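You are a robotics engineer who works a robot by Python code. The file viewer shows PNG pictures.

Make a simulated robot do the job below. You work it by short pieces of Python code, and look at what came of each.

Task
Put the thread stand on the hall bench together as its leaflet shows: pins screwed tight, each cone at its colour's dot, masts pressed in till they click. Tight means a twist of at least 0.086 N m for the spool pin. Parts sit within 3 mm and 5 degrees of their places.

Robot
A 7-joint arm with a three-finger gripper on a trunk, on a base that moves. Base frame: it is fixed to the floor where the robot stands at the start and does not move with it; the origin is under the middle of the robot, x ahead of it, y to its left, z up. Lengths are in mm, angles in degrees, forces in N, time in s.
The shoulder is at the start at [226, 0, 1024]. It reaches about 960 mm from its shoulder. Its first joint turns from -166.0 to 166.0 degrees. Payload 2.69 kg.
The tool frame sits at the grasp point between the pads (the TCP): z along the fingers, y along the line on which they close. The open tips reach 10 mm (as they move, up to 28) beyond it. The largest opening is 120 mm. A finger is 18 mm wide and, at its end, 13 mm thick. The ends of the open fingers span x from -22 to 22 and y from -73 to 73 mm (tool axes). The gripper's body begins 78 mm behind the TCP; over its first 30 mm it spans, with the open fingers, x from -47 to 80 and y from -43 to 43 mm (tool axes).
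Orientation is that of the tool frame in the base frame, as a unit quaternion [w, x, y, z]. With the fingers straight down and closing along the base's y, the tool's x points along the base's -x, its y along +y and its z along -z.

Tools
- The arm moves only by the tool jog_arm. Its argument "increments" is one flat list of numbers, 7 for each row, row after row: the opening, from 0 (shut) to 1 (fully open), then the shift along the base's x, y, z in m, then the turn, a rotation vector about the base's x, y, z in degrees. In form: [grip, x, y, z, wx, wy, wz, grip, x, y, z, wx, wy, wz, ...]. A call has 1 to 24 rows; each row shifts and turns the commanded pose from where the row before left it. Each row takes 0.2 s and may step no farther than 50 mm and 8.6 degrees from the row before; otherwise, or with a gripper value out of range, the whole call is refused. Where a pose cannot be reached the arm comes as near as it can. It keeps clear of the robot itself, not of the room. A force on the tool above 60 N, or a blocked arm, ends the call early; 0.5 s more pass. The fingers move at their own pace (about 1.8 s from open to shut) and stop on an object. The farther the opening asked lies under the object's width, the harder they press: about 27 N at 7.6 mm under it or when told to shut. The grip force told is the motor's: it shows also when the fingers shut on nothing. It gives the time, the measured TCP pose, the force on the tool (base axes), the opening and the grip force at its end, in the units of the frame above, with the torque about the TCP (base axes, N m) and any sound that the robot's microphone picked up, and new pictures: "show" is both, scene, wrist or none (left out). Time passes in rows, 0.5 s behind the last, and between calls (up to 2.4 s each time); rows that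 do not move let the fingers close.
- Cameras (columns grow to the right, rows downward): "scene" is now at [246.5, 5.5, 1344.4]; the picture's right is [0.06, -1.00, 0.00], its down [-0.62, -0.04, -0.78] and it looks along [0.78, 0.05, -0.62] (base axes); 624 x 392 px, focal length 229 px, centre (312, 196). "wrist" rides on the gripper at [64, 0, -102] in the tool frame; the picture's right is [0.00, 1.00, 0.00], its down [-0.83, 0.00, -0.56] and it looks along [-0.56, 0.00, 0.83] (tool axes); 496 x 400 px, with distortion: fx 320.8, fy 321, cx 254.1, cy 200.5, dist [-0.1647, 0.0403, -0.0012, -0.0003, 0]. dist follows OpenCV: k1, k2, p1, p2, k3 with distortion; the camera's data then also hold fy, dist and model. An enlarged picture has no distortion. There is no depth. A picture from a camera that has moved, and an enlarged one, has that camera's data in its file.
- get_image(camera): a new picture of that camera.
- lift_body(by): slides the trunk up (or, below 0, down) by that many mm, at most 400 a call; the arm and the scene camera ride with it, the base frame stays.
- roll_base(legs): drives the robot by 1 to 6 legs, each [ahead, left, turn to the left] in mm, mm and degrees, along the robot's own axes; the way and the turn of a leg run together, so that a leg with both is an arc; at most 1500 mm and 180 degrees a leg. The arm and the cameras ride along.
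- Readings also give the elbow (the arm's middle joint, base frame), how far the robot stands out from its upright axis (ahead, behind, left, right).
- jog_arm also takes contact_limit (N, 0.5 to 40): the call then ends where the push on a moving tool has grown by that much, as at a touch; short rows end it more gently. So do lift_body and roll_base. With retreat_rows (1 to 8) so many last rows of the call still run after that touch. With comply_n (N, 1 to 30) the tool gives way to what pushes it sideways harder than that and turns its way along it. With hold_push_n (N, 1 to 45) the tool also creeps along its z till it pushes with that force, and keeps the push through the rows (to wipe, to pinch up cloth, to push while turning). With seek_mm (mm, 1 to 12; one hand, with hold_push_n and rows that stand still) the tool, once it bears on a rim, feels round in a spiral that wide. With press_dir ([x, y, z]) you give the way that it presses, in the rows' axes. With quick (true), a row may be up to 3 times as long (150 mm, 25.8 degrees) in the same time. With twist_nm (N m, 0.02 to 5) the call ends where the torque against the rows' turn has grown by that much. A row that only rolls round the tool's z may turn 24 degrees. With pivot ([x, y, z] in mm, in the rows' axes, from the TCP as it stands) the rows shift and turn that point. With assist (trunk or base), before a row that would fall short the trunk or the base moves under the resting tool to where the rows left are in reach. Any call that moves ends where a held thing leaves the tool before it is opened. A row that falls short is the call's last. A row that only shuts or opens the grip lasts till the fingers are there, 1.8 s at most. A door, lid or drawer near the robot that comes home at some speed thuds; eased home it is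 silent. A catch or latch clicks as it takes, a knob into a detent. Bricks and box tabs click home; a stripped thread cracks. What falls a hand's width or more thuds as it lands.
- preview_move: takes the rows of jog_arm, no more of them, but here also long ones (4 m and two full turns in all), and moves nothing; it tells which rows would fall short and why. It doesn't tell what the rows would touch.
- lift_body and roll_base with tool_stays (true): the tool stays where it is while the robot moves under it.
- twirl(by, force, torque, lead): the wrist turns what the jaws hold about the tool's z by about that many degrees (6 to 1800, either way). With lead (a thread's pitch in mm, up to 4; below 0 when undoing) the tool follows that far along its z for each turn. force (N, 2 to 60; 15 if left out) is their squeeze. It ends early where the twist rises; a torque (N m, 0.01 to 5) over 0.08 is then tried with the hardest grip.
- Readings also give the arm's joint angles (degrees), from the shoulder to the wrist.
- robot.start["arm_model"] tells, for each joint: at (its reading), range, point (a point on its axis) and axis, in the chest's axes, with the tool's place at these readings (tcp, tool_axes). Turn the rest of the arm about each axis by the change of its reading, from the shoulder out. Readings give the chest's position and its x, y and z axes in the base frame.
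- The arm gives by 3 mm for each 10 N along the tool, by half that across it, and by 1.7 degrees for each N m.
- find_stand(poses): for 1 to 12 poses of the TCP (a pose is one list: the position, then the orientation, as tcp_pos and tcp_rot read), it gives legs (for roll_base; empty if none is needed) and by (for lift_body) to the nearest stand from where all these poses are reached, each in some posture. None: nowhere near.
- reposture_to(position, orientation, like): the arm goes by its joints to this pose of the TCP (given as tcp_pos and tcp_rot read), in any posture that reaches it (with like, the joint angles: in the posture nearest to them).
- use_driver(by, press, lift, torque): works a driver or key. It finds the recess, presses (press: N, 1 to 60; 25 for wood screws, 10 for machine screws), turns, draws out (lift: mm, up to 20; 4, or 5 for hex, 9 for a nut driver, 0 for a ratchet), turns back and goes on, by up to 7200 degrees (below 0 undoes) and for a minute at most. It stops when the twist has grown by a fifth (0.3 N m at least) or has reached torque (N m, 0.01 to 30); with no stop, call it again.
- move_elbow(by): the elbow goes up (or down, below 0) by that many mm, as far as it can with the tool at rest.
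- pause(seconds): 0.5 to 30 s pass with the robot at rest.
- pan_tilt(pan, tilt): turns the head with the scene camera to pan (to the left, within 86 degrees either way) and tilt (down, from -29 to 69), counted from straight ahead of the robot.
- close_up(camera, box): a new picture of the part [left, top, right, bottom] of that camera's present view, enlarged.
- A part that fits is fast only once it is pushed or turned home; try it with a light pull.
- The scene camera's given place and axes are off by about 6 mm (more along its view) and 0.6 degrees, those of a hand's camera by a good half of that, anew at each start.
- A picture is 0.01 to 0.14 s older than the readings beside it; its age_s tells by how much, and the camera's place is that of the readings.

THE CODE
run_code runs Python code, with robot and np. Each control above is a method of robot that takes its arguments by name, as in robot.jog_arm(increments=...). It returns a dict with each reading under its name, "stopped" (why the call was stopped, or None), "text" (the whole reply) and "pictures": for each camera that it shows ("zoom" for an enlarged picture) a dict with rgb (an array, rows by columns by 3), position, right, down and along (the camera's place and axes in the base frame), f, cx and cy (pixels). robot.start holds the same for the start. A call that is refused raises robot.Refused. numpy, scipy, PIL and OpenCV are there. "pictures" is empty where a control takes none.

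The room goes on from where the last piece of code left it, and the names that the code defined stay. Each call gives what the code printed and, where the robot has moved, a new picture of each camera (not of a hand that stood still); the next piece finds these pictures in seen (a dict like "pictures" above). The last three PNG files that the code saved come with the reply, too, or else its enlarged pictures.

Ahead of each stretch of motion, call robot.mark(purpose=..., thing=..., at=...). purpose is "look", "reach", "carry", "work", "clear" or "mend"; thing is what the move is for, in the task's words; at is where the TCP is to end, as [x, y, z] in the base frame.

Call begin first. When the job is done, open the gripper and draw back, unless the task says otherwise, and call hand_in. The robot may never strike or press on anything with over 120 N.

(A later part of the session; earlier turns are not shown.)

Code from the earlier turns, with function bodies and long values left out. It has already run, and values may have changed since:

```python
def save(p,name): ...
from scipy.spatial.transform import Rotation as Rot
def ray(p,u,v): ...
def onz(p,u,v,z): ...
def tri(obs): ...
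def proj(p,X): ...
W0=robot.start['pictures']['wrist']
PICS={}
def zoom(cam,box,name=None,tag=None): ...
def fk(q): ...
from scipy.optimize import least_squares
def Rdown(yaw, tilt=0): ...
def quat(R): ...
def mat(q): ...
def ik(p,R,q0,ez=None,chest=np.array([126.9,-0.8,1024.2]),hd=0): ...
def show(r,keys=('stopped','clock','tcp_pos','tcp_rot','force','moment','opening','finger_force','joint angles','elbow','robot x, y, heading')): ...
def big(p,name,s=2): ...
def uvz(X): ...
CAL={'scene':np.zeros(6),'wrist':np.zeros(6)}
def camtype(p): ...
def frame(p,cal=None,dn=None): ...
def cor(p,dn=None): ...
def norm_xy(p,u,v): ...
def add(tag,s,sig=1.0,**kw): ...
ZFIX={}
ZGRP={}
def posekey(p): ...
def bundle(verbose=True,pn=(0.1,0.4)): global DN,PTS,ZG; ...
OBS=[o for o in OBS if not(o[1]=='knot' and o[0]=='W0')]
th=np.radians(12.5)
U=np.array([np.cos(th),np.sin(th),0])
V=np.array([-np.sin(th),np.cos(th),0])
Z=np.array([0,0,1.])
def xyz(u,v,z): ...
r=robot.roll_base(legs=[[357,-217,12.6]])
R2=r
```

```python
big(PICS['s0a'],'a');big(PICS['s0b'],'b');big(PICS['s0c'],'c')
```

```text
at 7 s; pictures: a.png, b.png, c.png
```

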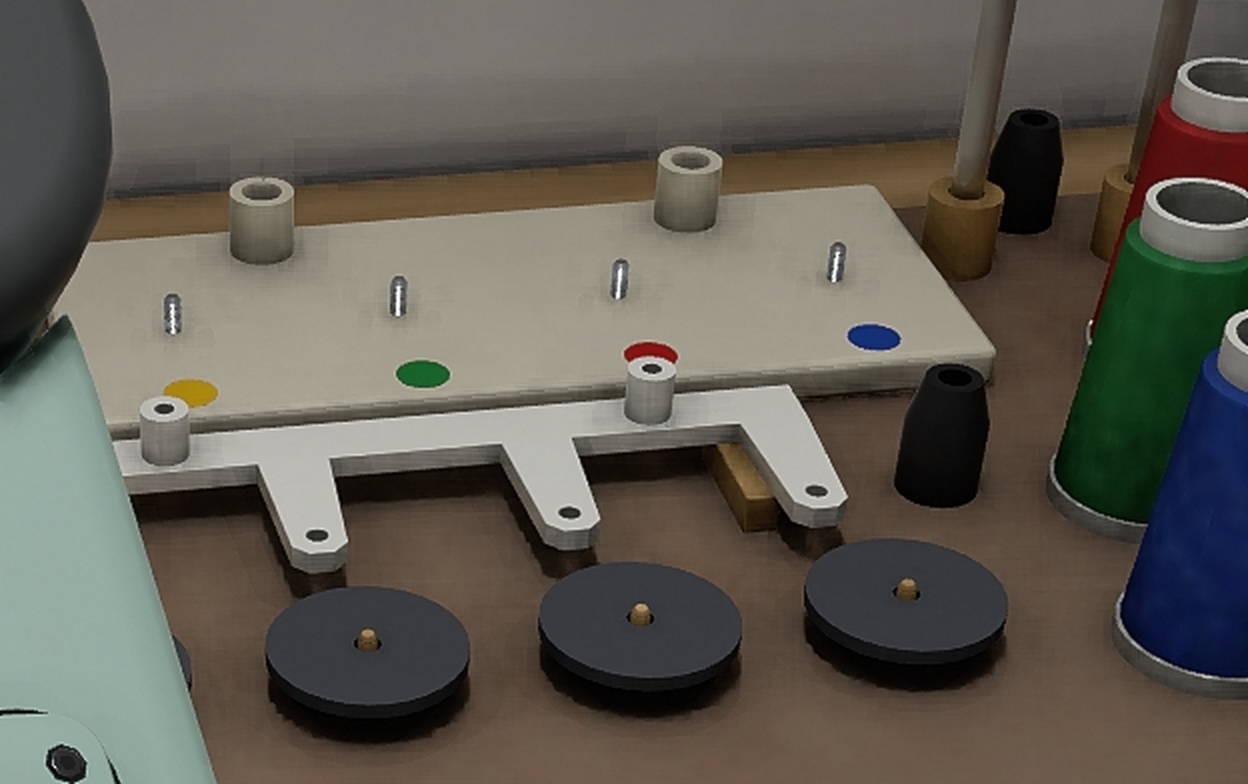

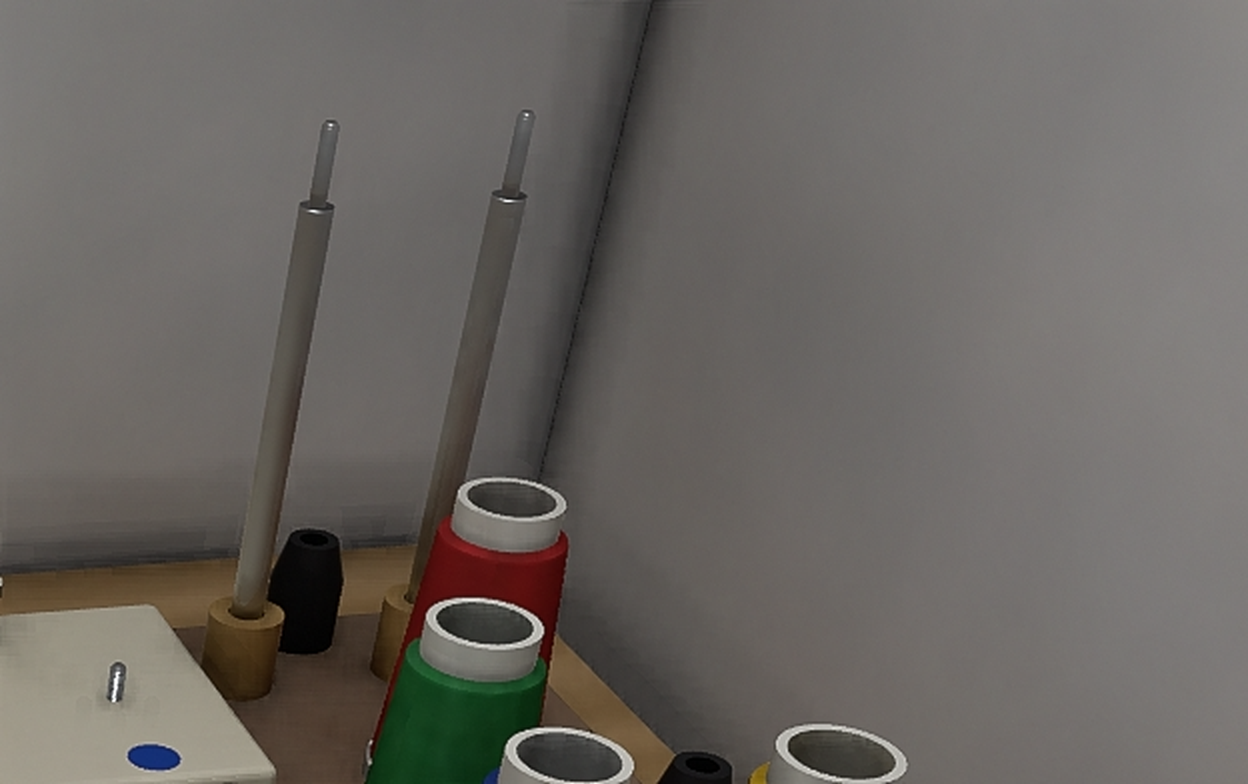

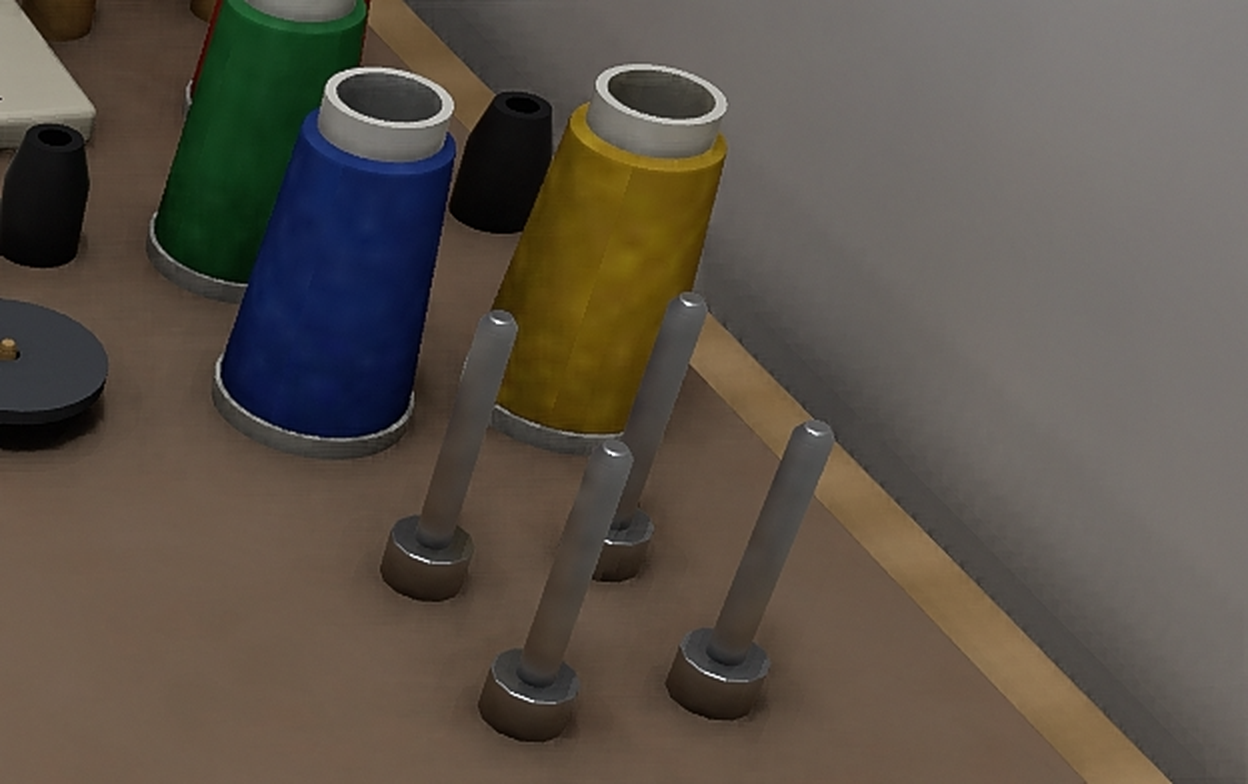

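```python
add('s0a',2,1,sockL=(262,191),sockR=(689,159),st1=(173,297),st2=(399,279),st3=(621,262),st4=(837,245),dotG=(423,374),dotB=(874,337),dotY=(190,393),bossL=(164,409),bossR=(652,369),eye2=(317,535),eye3=(570,513),eye4=(816,491),peg2=(368,633),peg3=(641,607),peg4=(908,583),hA=(955,377),hB=(1035,119),d2=(368,645),d3=(640,618),d4=(906,594),barc=(790,386))
add('s0b',2,1,mLt=(331,123),mRt=(527,113),mLs=(317,206),mRs=(509,196),cR=(511,498),cG=(484,622),cB=(569,754),cY=(841,754),hC=(706,765),mLh=(247,611))
add('s0c',2,1,cB=(389,97),cY=(661,94),hC=(522,104),pBL=(501,317),pBR=(690,299),pFL=(615,448),pFR=(816,428),pinBLc=(432,538),pinFLc=(535,675),pinFRc=(725,654))
add('s2a',2,1,sockR=(324,151),st3=(200,291),st4=(478,300),dotR=(205,428.5),dotB=(494,439.5),bossR=(166,491),eye4=(335,709),hA=(549,574),hB=(772,142),hC=(1211,614),cR=(992,217),cG=(898,448),barc=(356,515),mLh=(665,235))
add('s2b',2,1,peg4=(261,323),d4=(260,331),cB=(731,189),cY=(1091,243))
add('s2c',2,1,pBL=(370,109),pBR=(686,125),pFL=(497,471),pFR=(854,492),pinBLc=(254,305),pinBRc=(537,320),pinFLc=(353,649),pinFRc=(668,668))
add('w2a',2,1,matFR=(61,73),pFR=(459,459),pFL=(777,458),pBR=(447,754),pBL=(729,753),pinFRc=(440,335),pinFLc=(692,334),pinBRc=(434,587),pinBLc=(660,586))
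add('w2b',2,1,cY=(224,365),cB=(648,406),cG=(546,680),hC=(119,478),hA=(762,488),dotB=(697,586),st4=(685,717),st3=(957,717),peg4=(973,177),eye4=(975,347))
add('w2c',2,1,eye4=(540,201),bossR=(696,441),dotR=(543,490),dotB=(204,490),barc=(424,410),hA=(283,371))
ZGRP.update({n:'stud' for n in ['st1','st2','st3','st4']});ZGRP.update({n:'plate' for n in ['dotG','dotB','dotY','dotR']})
ZGRP.update(sockL='sock',sockR='sock',bossL='boss',bossR='boss',eye2='bar',eye3='bar',eye4='bar',barc='bar',peg2='peg',peg3='peg',peg4='peg',d2='disc',d3='disc',d4='disc',hA='hold',hB='hold',hC='hold',cR='cone',cG='cone',cB='cone',cY='cone',pBL='pin',pBR='pin',pFL='pin',pFR='pin',pinBLc='pc',pinBRc='pc')
big(zoom('scene',[375,100,479,200],tag='s2d'),'a')
OBSm=[o for o in OBS if o[1] in('mLt','mRt','mLs','mRs')];OBS=[o for o in OBS if o not in OBSm]
bundle()
```

```text
cal {'scene': array([-0.04, -0.19, -0.08, -5.3 ,  9.86, 19.89]), 'wrist': array([ 0.01,  0.1 , -0.12, -1.  , -0.71, -4.15])} sd [0.13 0.14 0.13 2.32 2.49 3.36 0.13 0.13 0.13 2.39 2.31 3.29]
groups {'bar': np.float64(847.9953527013986), 'bench': np.float64(816.0995566436695), 'boss': np.float64(864.8137316184778), 'cone': np.float64(934.6850828430806), 'disc': np.float64(842.4329510698653), 'hold': np.float64(868.3113638222846), 'pc': np.float64(840.4141617021245), 'peg': np.float64(846.1132467308561), 'pin': np.float64(916.3112782323415), 'plate': np.float64(842.1571488718645), 'sh1': np.float64(28.5088587084565), 'sh2': np.float64(186.13429047009305), 'sh3': np.float64(362.2536912605691), 'sock': np.float64(866.2961070893506), 'stud': np.float64(854.858361708443)} rms 0.3633166557490086
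barc     [1089.02 -115.09  848.  ] uvz [1038.3  -348.07  848.  ] sd [2.91 2.5  3.28]
bench    [ 783.97 -448.32  816.1 ] uvz [ 668.35 -607.37  816.1 ] sd [3.69 3.14 3.63]
benchL   [518.87 717.25 816.1 ] uvz [661.81 587.94 816.1 ] sd [3.22 5.12 3.63]
benchlow [ 784.16 -448.91  790.78] uvz [ 668.42 -607.99  790.78] sd [3.68 3.15 3.67]
blue     [586.64 683.5  376.61] uvz [720.67 540.32 376.61] sd [4.   6.09 8.79]
bossL    [1030.87   94.24  864.81] uvz [1026.83 -131.11  864.81] sd [3.27 2.38 3.33]
bossR    [1067.42  -65.68  864.81] uvz [1027.9  -295.16  864.81] sd [2.88 2.44 3.33]
cB       [ 974.25 -238.34  934.69] uvz [ 899.58 -443.56  934.69] sd [2.74 2.47 3.17]
cG       [1059.06 -231.37  934.68] uvz [ 983.87 -455.11  934.68] sd [2.85 2.52 3.17]
cR       [1153.4  -259.07  934.69] uvz [1069.98 -502.57  934.69] sd [3.14 2.64 3.18]
cY       [ 980.87 -317.04  934.68] uvz [ 889.   -521.82  934.68] sd [2.82 2.58 3.17]
casing   [ 755.89 -489.41    0.06] uvz [ 632.05 -641.42    0.06] sd [3.75 3.89 0.5 ]
casing2  [ 785.45 -481.13   -0.  ] uvz [ 662.7  -639.73   -0.  ] sd [3.78 3.79 0.5 ]
d2       [933.93  23.76 842.43] uvz [ 916.93 -178.95  842.43] sd [3.62 2.36 3.57]
d3       [953.52 -58.98 842.43] uvz [ 918.15 -263.96  842.43] sd [3.68 2.43 3.57]
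d4       [ 971.95 -141.77  842.43] uvz [ 918.22 -348.77  842.43] sd [3.11 2.47 3.57]
door     [ 771.65 -607.33    0.01] uvz [ 621.91 -759.95    0.01] sd [3.89 4.02 0.5 ]
dotB     [1135.07 -149.7   842.16] uvz [1075.76 -391.83  842.16] sd [3.06 2.56 3.38]
dotG     [1098.59   10.27  842.16] uvz [1074.77 -227.75  842.16] sd [3.41 2.47 3.38]
dotR     [1116.92  -69.76  842.16] uvz [1075.35 -309.85  842.16] sd [3.   2.54 3.38]
dotY     [1080.4    90.36  842.16] uvz [1074.35 -145.62  842.16] sd [3.42 2.44 3.38]
eye2     [984.99  41.79 848.  ] uvz [ 970.68 -172.39  848.  ] sd [3.07 2.38 3.28]
eye3     [1002.95  -38.33  848.  ] uvz [ 970.88 -254.5   848.  ] sd [3.08 2.43 3.28]
eye4     [1021.52 -118.19  847.99] uvz [ 971.73 -336.49  847.99] sd [2.79 2.45 3.28]
green    [ 836.83 -393.64   31.87] uvz [ 731.8  -565.43   31.87] sd [5.1  4.09 8.31]
green2   [716.1  134.57  33.88] uvz [728.26 -23.62  33.88] sd [4.08 4.23 7.26]
hA       [1062.15 -164.69  868.31] uvz [1001.33 -390.68  868.31] sd [2.87 2.51 3.27]
hB       [1263.94 -221.5   868.31] uvz [1186.04 -489.81  868.31] sd [3.53 2.76 3.28]
hC       [1094.12 -324.44  868.31] uvz [ 997.96 -553.56  868.31] sd [3.08 2.74 3.27]
knot     [538.19 512.98  -0.03] uvz [636.46 384.33  -0.03] sd [3.38 4.63 0.5 ]
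legR     [ 813.39 -442.51   -0.03] uvz [ 698.33 -608.07   -0.03] sd [3.78 3.75 0.5 ]
mLh      [1222.48 -192.01  857.29] uvz [1151.94 -452.06  857.29] sd [4.95 2.77 4.15]
matFR    [ 811.35 -407.82  826.29] uvz [ 703.85 -573.76  826.29] sd [2.85 2.72 3.21]
olive    [708.06 164.71 190.97] uvz [726.93   7.55 190.97] sd [3.71 3.95 5.71]
olive2   [587.95 687.25 198.59] uvz [722.76 543.71 198.59] sd [ 4.38  6.96 11.46]
pBL      [ 888.46 -252.59  916.31] uvz [ 812.73 -438.9   916.31] sd [2.69 2.45 3.12]
pBR      [ 900.78 -306.25  916.3 ] uvz [ 813.15 -493.95  916.3 ] sd [2.74 2.53 3.12]
pFL      [ 830.13 -265.96  916.31] uvz [ 752.88 -439.33  916.31] sd [2.68 2.45 3.12]
pFR      [ 842.2  -319.47  916.32] uvz [ 753.09 -494.18  916.32] sd [2.72 2.53 3.12]
peg2     [934.99  23.88 846.11] uvz [ 918.   -179.06  846.11] sd [3.06 2.36 3.26]
peg3     [954.11 -59.   846.11] uvz [ 918.73 -264.11  846.11] sd [3.08 2.42 3.26]
peg4     [ 971.82 -141.76  846.11] uvz [ 918.1  -348.74  846.11] sd [2.77 2.45 3.26]
pinBLc   [ 888.71 -252.92  840.41] uvz [ 812.9  -439.28  840.41] sd [2.72 2.52 3.13]
pinBRc   [ 900.88 -306.39  840.42] uvz [ 813.21 -494.11  840.42] sd [2.77 2.6  3.13]
pinFLc   [ 830.19 -266.1   840.42] uvz [ 752.91 -439.48  840.42] sd [2.71 2.51 3.13]
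pinFRc   [ 842.34 -319.73  840.41] uvz [ 753.17 -494.46  840.41] sd [2.76 2.59 3.13]
sh1      [ 815.17 -423.51   28.51] uvz [ 704.18 -589.9    28.51] sd [4.72 4.19 7.37]
sh1L     [559.28 710.98  28.51] uvz [699.91 573.08  28.51] sd [3.65 5.51 7.38]
sh2      [ 814.29 -423.39  186.13] uvz [ 703.35 -589.6   186.13] sd [4.13 3.62 5.07]
sh2L     [558.6  709.98 186.13] uvz [699.02 572.25 186.13] sd [3.38 5.16 5.07]
sh3      [ 813.24 -423.48  362.25] uvz [ 702.3  -589.46  362.25] sd [4.09 3.58 4.92]
sh3L     [557.39 708.39 362.25] uvz [697.5  570.96 362.25] sd [3.24 4.65 4.92]
sockL    [1187.35   72.37  866.3 ] uvz [1174.86 -186.33  866.3 ] sd [5.69 2.53 4.07]
sockR    [1224.12  -87.02  866.3 ] uvz [1176.26 -349.9   866.3 ] sd [4.75 2.59 4.07]
spike    [722.19 366.07 415.44] uvz [784.3  201.08 415.44] sd [2.96 3.18 3.86]
st1      [1125.19  100.05  854.86] uvz [1120.17 -145.86  854.86] sd [3.54 2.46 3.41]
st2      [1143.76   20.2   854.86] uvz [1121.02 -227.83  854.86] sd [3.53 2.49 3.41]
st3      [1161.12  -59.83  854.86] uvz [1120.65 -309.72  854.86] sd [3.11 2.52 3.41]
st4      [1179.46 -139.6   854.86] uvz [1121.28 -391.57  854.86] sd [3.2  2.58 3.41]
stop     [ 763.45 -576.79    0.02] uvz [ 620.52 -728.36    0.02] sd [3.84 3.96 0.5 ]
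at 7 s; pictures: a.png
```

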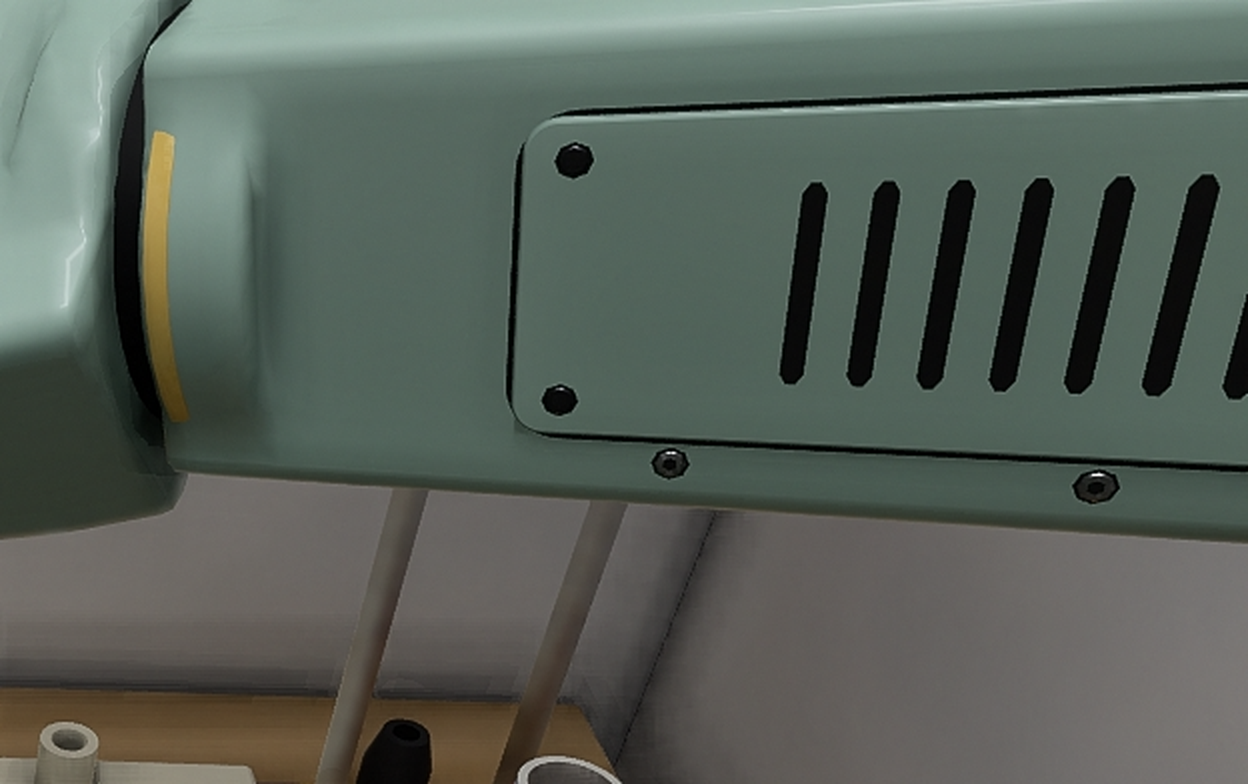

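```python
th=np.radians(12.76);U=np.array([np.cos(th),np.sin(th),0]);V=np.array([-np.sin(th),np.cos(th),0])
big(zoom('wrist',[0,150,170,287],tag='w2L'),'a')
big(zoom('wrist',[326,130,496,310],tag='w2R'),'b')
def toolcam(p,r):
    Rt=mat(r['tcp_rot']);R,t=frame(p)
    return Rt.T@R,Rt.T@(t-np.array(r['tcp_pos']))
print(toolcam(PICS['W2'],R2)); print(frame(PICS['W2'],np.zeros(6)), R2['tcp_pos'],R2['tcp_rot'])
```

```text
(array([[ 0.01, -0.83, -0.55],
       [ 1.  ,  0.01,  0.01],
       [ 0.  , -0.55,  0.83]]), array([  68.69,    0.97, -104.95]))
(array([[-0.22,  0.81,  0.54],
       [ 0.98,  0.18,  0.12],
       [-0.  ,  0.55, -0.83]]), array([ 765.7, -349.6, 1142.7])) [830.5, -338.0, 1040.8] [0.0, -0.105, 0.994, -0.001]
at 7 s; pictures: a.png, b.png
```

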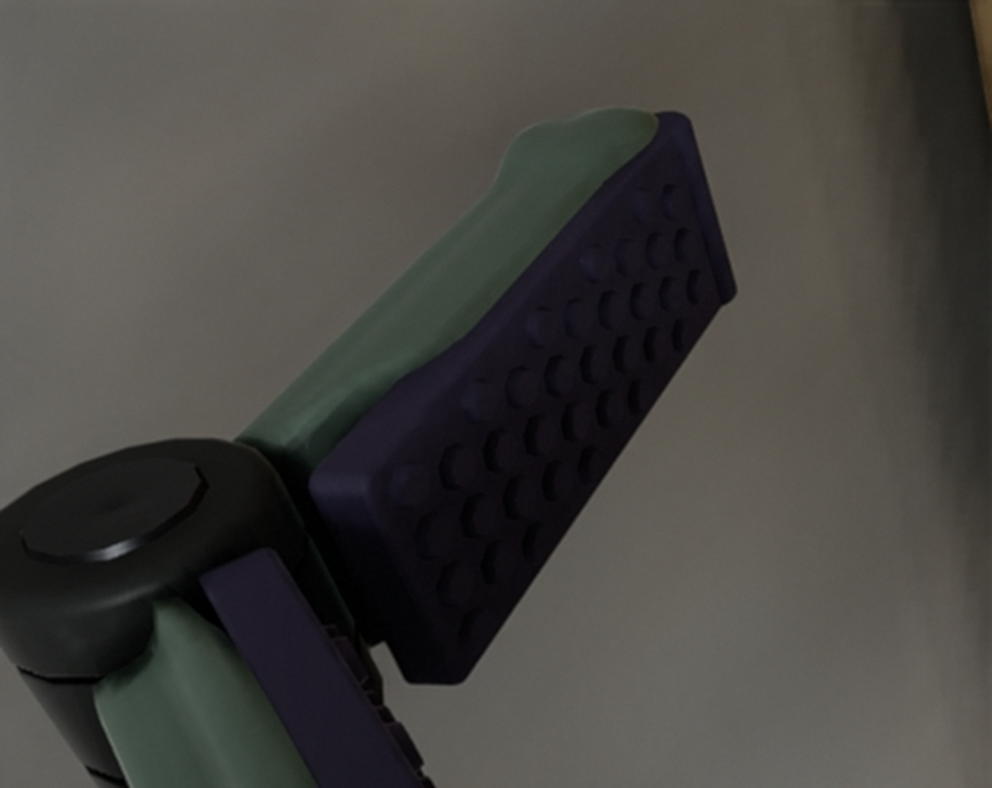

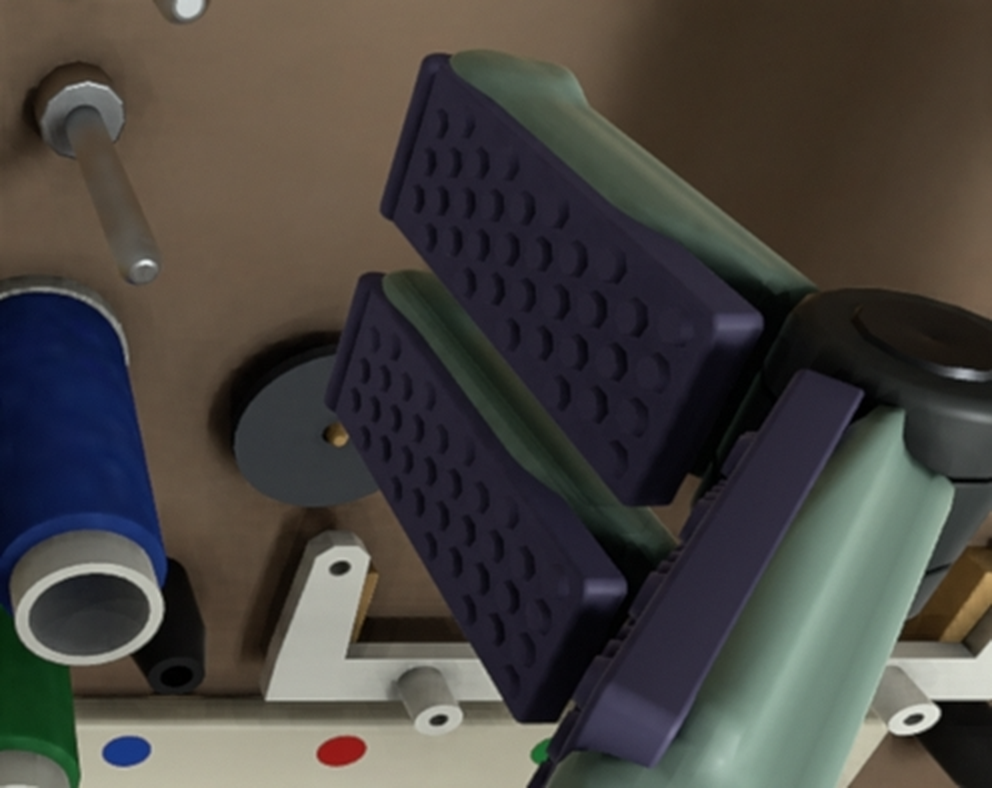

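```python
np.set_printoptions(precision=3,suppress=True,linewidth=170)
for p,r_ in [(W0,robot.start),(PICS['W2'],R2)]:
    Rt=mat(r_['tcp_rot']);R,t=frame(p,np.zeros(6));print(Rt.T@R,Rt.T@(t-r_['tcp_pos']))
a=np.radians(33.7)
RTC0=np.stack([[0,1,0],[-np.cos(a),0,-np.sin(a)],[-np.sin(a),0,np.cos(a)]],1)
fo=[('w2L',(688,114),(9,-60,10)),('w2L',(738,296),(-9,-60,10)),('w2R',(424,57),(22,60,10)),('w2R',(381,214),(4,60,10)),('w2R',(362,275),(-4,60,10)),('w2R',(325,405),(-22,60,10))]
def f(x):
    R=RTC0@Rot.from_rotvec(np.radians(CAL['wrist'][:3])).as_matrix();r=[]
    for tg,px,P in fo:
        P=np.array(P,float);c0={9:0,-9:0,22:13,4:13,-4:-13,-22:-13}[int(P[0])]
        P[0]=np.sign(c0)*x[4]+np.sign(P[0]-c0)*x[3]
        c=R.T@(P-x[:3]);r+=list((c[:2]/c[2]-norm_xy(PICS[tg],px[0]/2,px[1]/2))*140)
    return r
s=least_squares(f,[64,0,-102,9,13]);print(s.x,s.fun)
print('implied shift in cam axes',RTC0.T@(s.x[:3]-np.array([65.4,1,-102.4])))
```

```text
[[ 0.002 -0.83  -0.558]
 [ 1.     0.002  0.002]
 [-0.    -0.558  0.83 ]] [  65.303    1.13  -102.67 ]
[[ 0.008 -0.832 -0.555]
 [ 1.     0.007  0.004]
 [ 0.001 -0.555  0.832]] [  65.815    1.992 -101.89 ]
[  69.986   -0.102 -107.077    9.028   12.865] [-0.031  0.403  0.032  0.221  0.116 -0.235 -0.167 -0.044  0.018 -0.1    0.029 -0.25 ]
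implied shift in cam axes [-1.102 -1.22  -6.436]
at 7 s; pictures: none, as the robot has not moved
```

```python
WPRI=np.array([-1.1,-1.0,-5.6]);WSD=np.array([0.7,1.0,1.2])
def bundle(verbose=True,pn=(0.12,0.6),only=None):
    global PTS,DN,ZG
    names=sorted({o[1] for o in OBS});keys=sorted({posekey(PICS[o[0]]) for o in OBS});grps=sorted({g for n,g in ZGRP.items() if n in names})
    X0=[]
    for n in names:
        if n in PTS: X0.append(PTS[n]);continue
        ob=[(cor(PICS[o[0]]),o[2],o[3]) for o in OBS if o[1]==n]
        if len({tuple(np.round(o[0]['position'])) for o in ob})>1: X0.append(tri(ob)[0])
        else: X0.append(onz(*ob[0],ZFIX.get(n,ZG.get(ZGRP.get(n),840))))
    X0=np.array(X0)
    g0=[np.mean([X0[names.index(n)][2] for n in names if ZGRP.get(n)==g]) for g in grps]
    nx=np.array([norm_xy(PICS[o[0]],o[2],o[3]) for o in OBS]);wt=np.array([PICS[o[0]]['f']/o[4] for o in OBS])
    nk=len(keys);ki=np.array([keys.index(posekey(PICS[o[0]])) for o in OBS]);ni=np.array([names.index(o[1]) for o in OBS])
    F0=[frame(PICS[OBS[list(ki).index(i)][0]],np.zeros(6)) for i in range(nk)]
    R0=np.array([a for a,b in F0]);t0=np.array([b for a,b in F0]);isw=np.array([k[0]=='wrist' for k in keys])
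    zf=[(i,ZFIX[n]) for i,n in enumerate(names) if n in ZFIX];zg=[(i,grps.index(ZGRP[n])) for i,n in enumerate(names) if n in ZGRP]
    zf=np.array(zf);zg=np.array(zg)
    def f(x,det=False):
        dn=x[12:12+6*nk].reshape(nk,6);X=x[12+6*nk:12+6*nk+3*len(names)].reshape(-1,3);g=x[12+6*nk+3*len(names):]
        c=np.where(isw[:,None],x[6:12],x[:6])+dn
        R=R0@Rot.from_rotvec(np.radians(c[:,:3])).as_matrix();t=t0+np.einsum('kij,kj->ki',R0,c[:,3:])
        cc=np.einsum('kij,ki->kj',R[ki],X[ni]-t[ki]);r=(cc[:,:2]/cc[:,2:]-nx)*wt[:,None]
        if det: return r,{'scene':x[:6],'wrist':x[6:12]},dn,X,g
        return np.r_[r.ravel(),x[:3]/0.5,x[3:6]/np.array([6,6,15]),x[6:9]/0.3,(x[9:12]-WPRI)/WSD,(dn[:,:3]/pn[0]).ravel(),(dn[:,3:]/pn[1]).ravel(),(X[zf[:,0].astype(int),2]-zf[:,1])/0.5,(X[zg[:,0],2]-g[zg[:,1]])/0.1]
    s=least_squares(f,np.r_[CAL['scene'],CAL['wrist'],np.array([DN.get(k,np.zeros(6)) for k in keys]).ravel(),X0.ravel(),g0],loss='soft_l1',f_scale=2.0,x_scale='jac')
    r,cal,dn,X,g=f(s.x,True)
    cov=np.linalg.pinv(s.jac.T@s.jac);sd=np.sqrt(np.diag(cov))
    CAL.update({k:v.copy() for k,v in cal.items()});PTS=dict(zip(names,X));DN=dict(zip(keys,dn));ZG=dict(zip(grps,g))
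    if verbose:
        print('cal',CAL,'sd',sd[:12]);print('groups',{k:round(float(v),1) for k,v in ZG.items()},'rms',np.sqrt((r**2).mean()))
        for i,n in enumerate(names):
            if only is None or n in only: print(f'{n:8s}','uvz',uvz(X[i]).round(1),'sd',sd[12+6*nk+3*i:12+6*nk+3*i+3].round(1))
        for j,o in enumerate(OBS):
            if np.abs(r[j]).max()>2.5: print('  outlier',o[:2],r[j])
def C(tag):
    p=PICS[tag] if isinstance(tag,str) else tag
    return cor(p,DN.get(posekey(p)))
bundle(only=['d2','d3','d4','st1','st2','st3','st4','mLh','matFR','sockL','sockR','pFL'])
def pz(tag,a,b,z,s=2): return uvz(onz(C(tag),a/s,b/s,z))
def pu(tag,a,b,u,s=2):
    o,d=ray(C(tag),a/s,b/s);return uvz(o+d*(u-o@U)/(d@U))
def rad(tag,pts,c,s=2): return [round(float(np.linalg.norm(pz(tag,a,b,c[2],s)[:2]-c[:2])),1) for a,b in pts]
d4=uvz(PTS['d4'])
print('disc r',rad('s2b',[(147,320),(376,350),(245,237),(280,435)],d4),'hole',rad('s2b',[(246,330),(275,332),(261,345)],d4))
d3=uvz(PTS['d3']);print(rad('s0a',[(539,622),(741,622),(640,562),(640,679)],d3), 'thick',pu('s0a',645,679,d3[0]-31.5),pu('s0a',645,691,d3[0]-31.5))
s4=uvz(PTS['st4']);print('stud w',pu('s2a',463,322,s4[0]),pu('s2a',485,322,s4[0]))
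m=uvz(PTS['mLh']);print('mast',pu('s0b',331,121,m[0]),pu('s0b',317,206,m[0]),pu('s0b',300,206,m[0]),pu('s0b',334,206,m[0]),pu('s0b',527,111,m[0]))
p=uvz(PTS['pinFLc']);print('collar',rad('w2a',[(642,334),(743,330),(695,283)],p),'shaft',rad('w2a',[(670,338),(714,328)],p))
big(zoom('scene',[455,150,624,330]),'a')
```

```text
cal {'scene': array([-0.048, -0.135, -0.067, -5.376,  9.538, 18.442]), 'wrist': array([ 0.011,  0.056, -0.084, -1.147, -1.036, -5.855])} sd [0.141 0.144 0.135 1.598 1.475 1.638 0.142 0.138 0.137 0.697 0.986 1.196]
groups {'bar': 849.0, 'bench': 817.4, 'boss': 865.8, 'cone': 935.7, 'disc': 843.4, 'hold': 869.3, 'pc': 841.5, 'peg': 847.1, 'pin': 917.4, 'plate': 843.1, 'sh1': 28.4, 'sh2': 186.8, 'sh3': 362.8, 'sock': 867.2, 'stud': 855.8} rms 0.3537689571324034
d2       uvz [ 915.2 -183.6  843.4] sd [3.1 1.5 2.4]
d3       uvz [ 916.  -268.7  843.4] sd [3.1 1.5 2.4]
d4       uvz [ 915.6 -353.6  843.4] sd [2.3 1.4 2.4]
mLh      uvz [1149.1 -458.2  858.2] sd [4.6 1.9 3.2]
matFR    uvz [ 699.9 -577.4  827.5] sd [1.5 1.4 1.7]
pFL      uvz [ 749.8 -443.2  917.4] sd [1.4 1.2 1.6]
sockL    uvz [1173.3 -192.4  867.2] sd [5.5 1.8 3.1]
sockR    uvz [1173.9 -356.1  867.2] sd [4.4 1.7 3.1]
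st1      uvz [1118.6 -151.6  855.8] sd [3.1 1.8 2.2]
st2      uvz [1119.1 -233.6  855.8] sd [3.  1.7 2.2]
st3      uvz [1118.4 -315.6  855.8] sd [2.5 1.7 2.2]
st4      uvz [1118.6 -397.5  855.8] sd [2.5 1.6 2.2]
disc r [30.7, 30.9, 31.1, 31.3] hole [3.9, 4.0, 4.4]
[31.2, 30.8, 31.0, 31.9] thick [ 884.477 -261.613  843.804] [ 884.477 -262.012  839.327]
stud w [1118.588 -394.622  846.888] [1118.588 -401.095  847.198]
mast [1149.102 -457.723 1037.787] [1149.102 -457.991 1009.462] [1149.102 -451.812 1009.787] [1149.102 -464.183 1009.137] [1149.102 -527.732 1037.733]
collar [10.9, 11.0, 10.9] shaft [4.8, 4.8]
at 7 s; pictures: a.png
```

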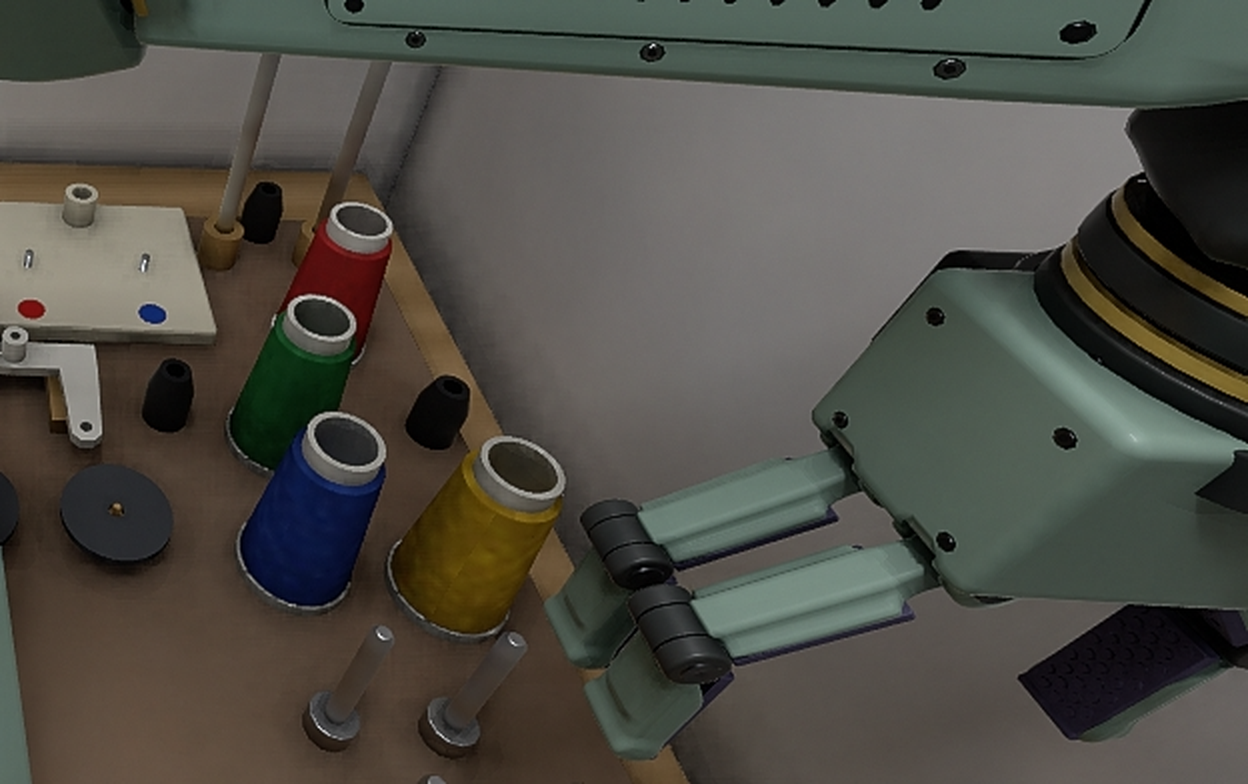

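```python
from scipy.spatial.transform import Slerp
HD=12.76
def RY(yaw,tilt=0): return Rdown(HD+yaw,tilt)
CMD={'p':np.array(R2['tcp_pos'],float),'R':Rdown(12.25),'g':120.}
LOG=[]
def plan(wps,vmax=42,acc=16,wmax=8.0,rc=35,vend=None):
    """wps: list of (xyz,R or None,grip mm or None). Corners rounded, eased ends. Returns poses."""
    P=[CMD['p']];Rs=[CMD['R']];G=[CMD['g']]
    for p,R,g in wps:
        P.append(np.array(p,float));Rs.append(Rs[-1] if R is None else R);G.append(G[-1] if g is None else g)
    P=np.array(P);n=len(P)
    ang=[np.degrees(Rot.from_matrix(Rs[i+1]@Rs[i].T).magnitude()) for i in range(n-1)]
    L=np.array([max(np.linalg.norm(P[i+1]-P[i]),ang[i]*vmax/wmax,1e-3) for i in range(n-1)]);S=np.r_[0,np.cumsum(L)]
    sl=Slerp(S,Rot.from_matrix(Rs))
    lin=lambda s:np.array([np.interp(s,S,P[:,k]) for k in range(3)])
    rcs=rc if hasattr(rc,'__len__') else [rc]*n
    def pos(s):
        for i in range(1,n-1):
            r_=min(rcs[i-1],L[i-1]/2,L[i]/2)
            if r_>0 and abs(s-S[i])<r_:
                t=(s-S[i]+r_)/(2*r_);return (1-t)**2*lin(S[i]-r_)+2*t*(1-t)*P[i]+t*t*lin(S[i]+r_)
        return lin(s)
    ss=np.linspace(0,S[-1],600);sm=(ss[1:]+ss[:-1])/2
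    v=np.minimum(vmax,np.minimum(np.sqrt(2*acc*sm),np.sqrt(2*acc*(S[-1]-sm))))
    T=np.r_[0,np.cumsum(np.diff(ss)/v)];N=max(1,int(np.ceil(T[-1])))
    out=[]
    for k in range(1,N+1):
        s=min(np.interp(T[-1]*k/N,T,ss),S[-1]);out.append((pos(s),sl(s).as_matrix(),float(np.interp(s,S,G))))
    return out
def rows_of(poses):
    p,R=CMD['p'],CMD['R'];rows=[]
    for p2,R2_,g in poses:
        rows+=[float(np.clip(g/120,0,1))]+[float(a) for a in (p2-p)/1000]+[float(a) for a in np.degrees(Rot.from_matrix(R2_@R.T).as_rotvec())];p,R=p2,R2_
    return rows
def yaw_of(R): return np.degrees(np.arctan2(-R[1,0],-R[0,0]))-HD
def rep(r):
    global LAST
    LAST=r;R=mat(r['tcp_rot'])
    print('t',r['clock'],'stop:',r['stopped'],'| uvz',uvz(r['tcp_pos']).round(1),'cmd',uvz(CMD['p']).round(1),'yaw %.1f'%yaw_of(R),'dR',(np.degrees(Rot.from_matrix(R@CMD['R'].T).as_rotvec())).round(1),'| F',uvz(r['force']).round(1),'M',uvz(r['moment']).round(3),'open',r['opening'],'ff',r['finger_force'],'\n   q',r['joint angles'],'elbow',uvz(r['elbow']).round(0))
    known=('clock','tcp_pos','tcp_rot','force:','moment','opening','finger_force','joint angles','elbow','trunk travel','robot x','stands out','chest','head pan')
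    ex=[l for l in r['text'].split('\n') if not l.startswith(known)]
    if ex: print('   >>',' | '.join(ex))
def sync(r):
    CMD['p']=np.array(r['tcp_pos'],float)
def run(poses,**kw):
    for i in range(0,len(poses),24):
        ch=poses[i:i+24];r=robot.jog_arm(increments=rows_of(ch),**kw)
        CMD.update(p=ch[-1][0].copy(),R=ch[-1][1].copy(),g=ch[-1][2]);LOG.append((dict(CMD),r));rep(r)
        if r['stopped']: sync(r);break
    return r
def prev(poses):
    t=robot.preview_move(increments=rows_of(poses[:24]))['text'];print('preview:',len(poses),'rows;',t)
def mark(purpose,thing,p): robot.mark(purpose=purpose,thing=thing,at=[float(a) for a in p])
print(uvz(CMD['p']))
d4=uvz(PTS['d4'])
ps=plan([(xyz(d4[0]-5,d4[1],1005),RY(55),74),(xyz(d4[0],d4[1],912),None,None)],rc=45)
prev(ps)
for p,R,g in ps: print(uvz(p).round(0),round(yaw_of(R)),round(g))
```

```text
[ 735.337 -513.083 1040.8  ]
preview: 12 rows; every row is in reach
[ 741. -508. 1040.] 1 119
[ 755. -495. 1037.] 6 115
[ 778. -475. 1032.] 13 109
[ 802. -452. 1027.] 21 102
[ 827. -430. 1022.] 28 96
[ 851. -408. 1017.] 36 90
[ 875. -386. 1012.] 44 83
[ 898. -366. 1004.] 52 77
[ 910. -355.  980.] 55 74
[ 914. -354.  945.] 55 74
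[ 915. -354.  921.] 55 74
[ 916. -354.  912.] 55 74
at 7 s; pictures: scene, wrist
```

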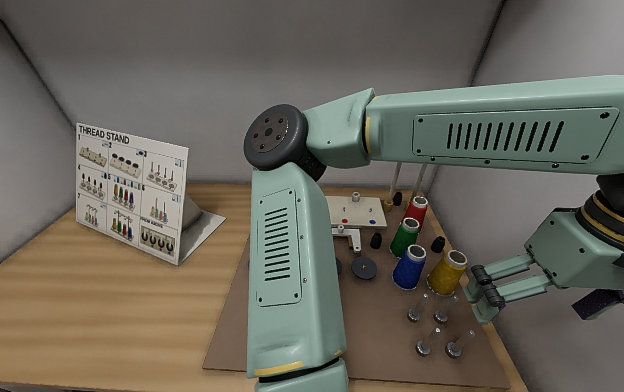

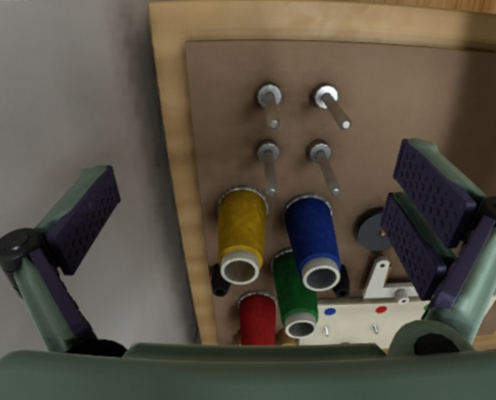

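```python
mark('reach','disc',ps[-1][0])
r=run(ps)
PICS['W3']=robot.get_image(camera='wrist')['pictures']['wrist'];R3=r
big(zoom('wrist',[130,90,378,290],tag='w3a'),'a')
```

```text
t 9.8 stop: None | uvz [ 913.  -353.9  910.1] cmd [ 915.6 -353.6  912. ] yaw 55.0 dR [-0.4 -0.3 -0. ] | F [-0.1 -0.1 -0.2] M [-0.031 -0.003 -0.01 ] open 74.4 ff 0.1 
   q [-49.9, 100.3, 75.0, 125.5, 72.9, 95.6, 46.6] elbow [ 807.  -10. 1099.]
   >> joints allow a turn about the tool's z of: [130.0, -220.0]
at 10 s; pictures: scene, wrist, a.png
```

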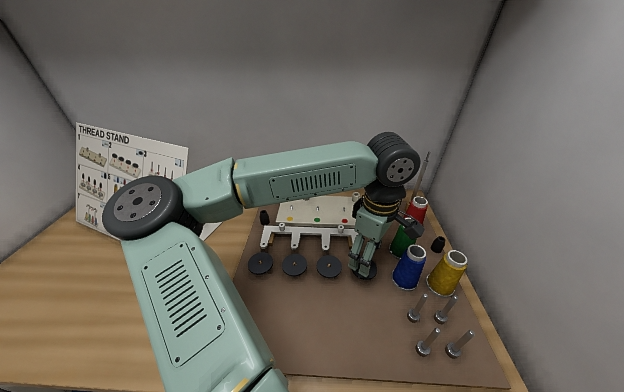

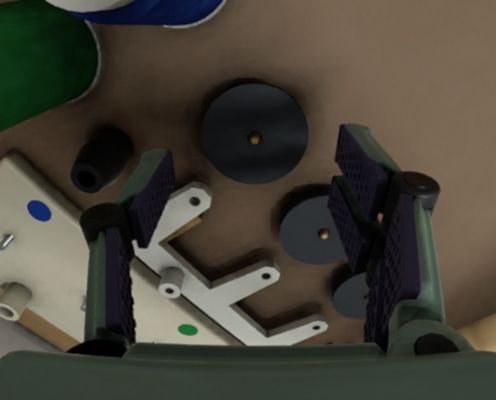

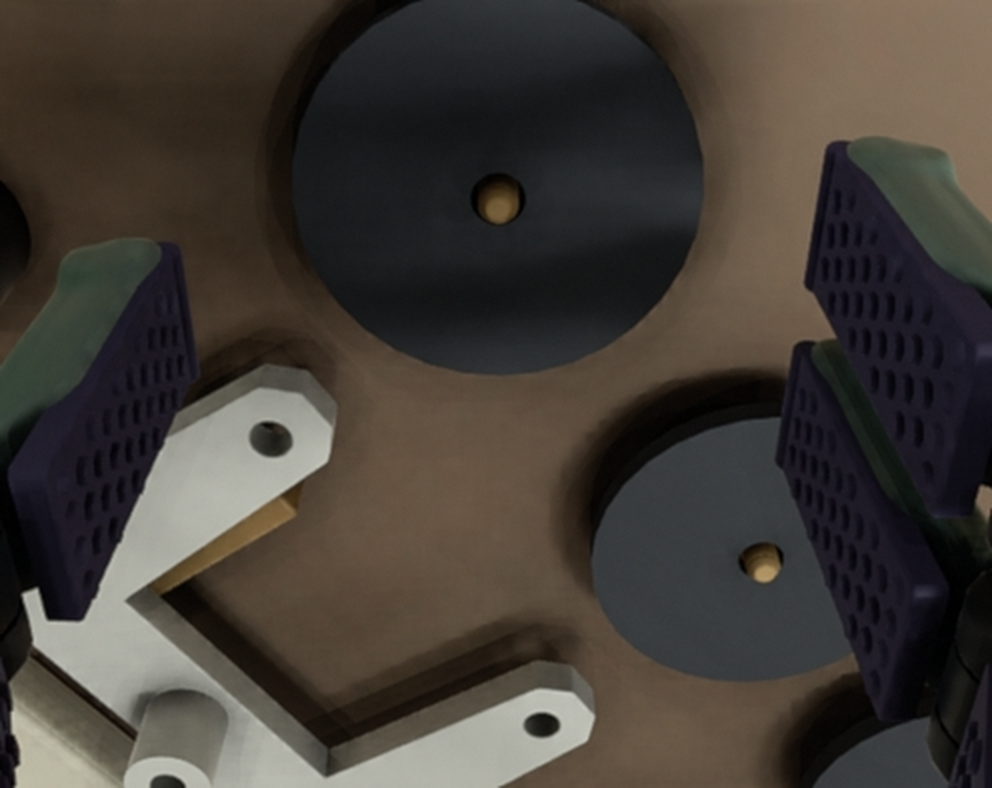

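```python
PICS['S3']=seen['scene']
big(zoom('scene',[243,190,363,285],tag='s3a'),'a')
big(zoom('scene',[330,170,450,285],tag='s3b'),'b')
big(zoom('wrist',[0,130,240,345],tag='w3b'),'c')
```

```text
at 10 s; pictures: a.png, b.png, c.png
```

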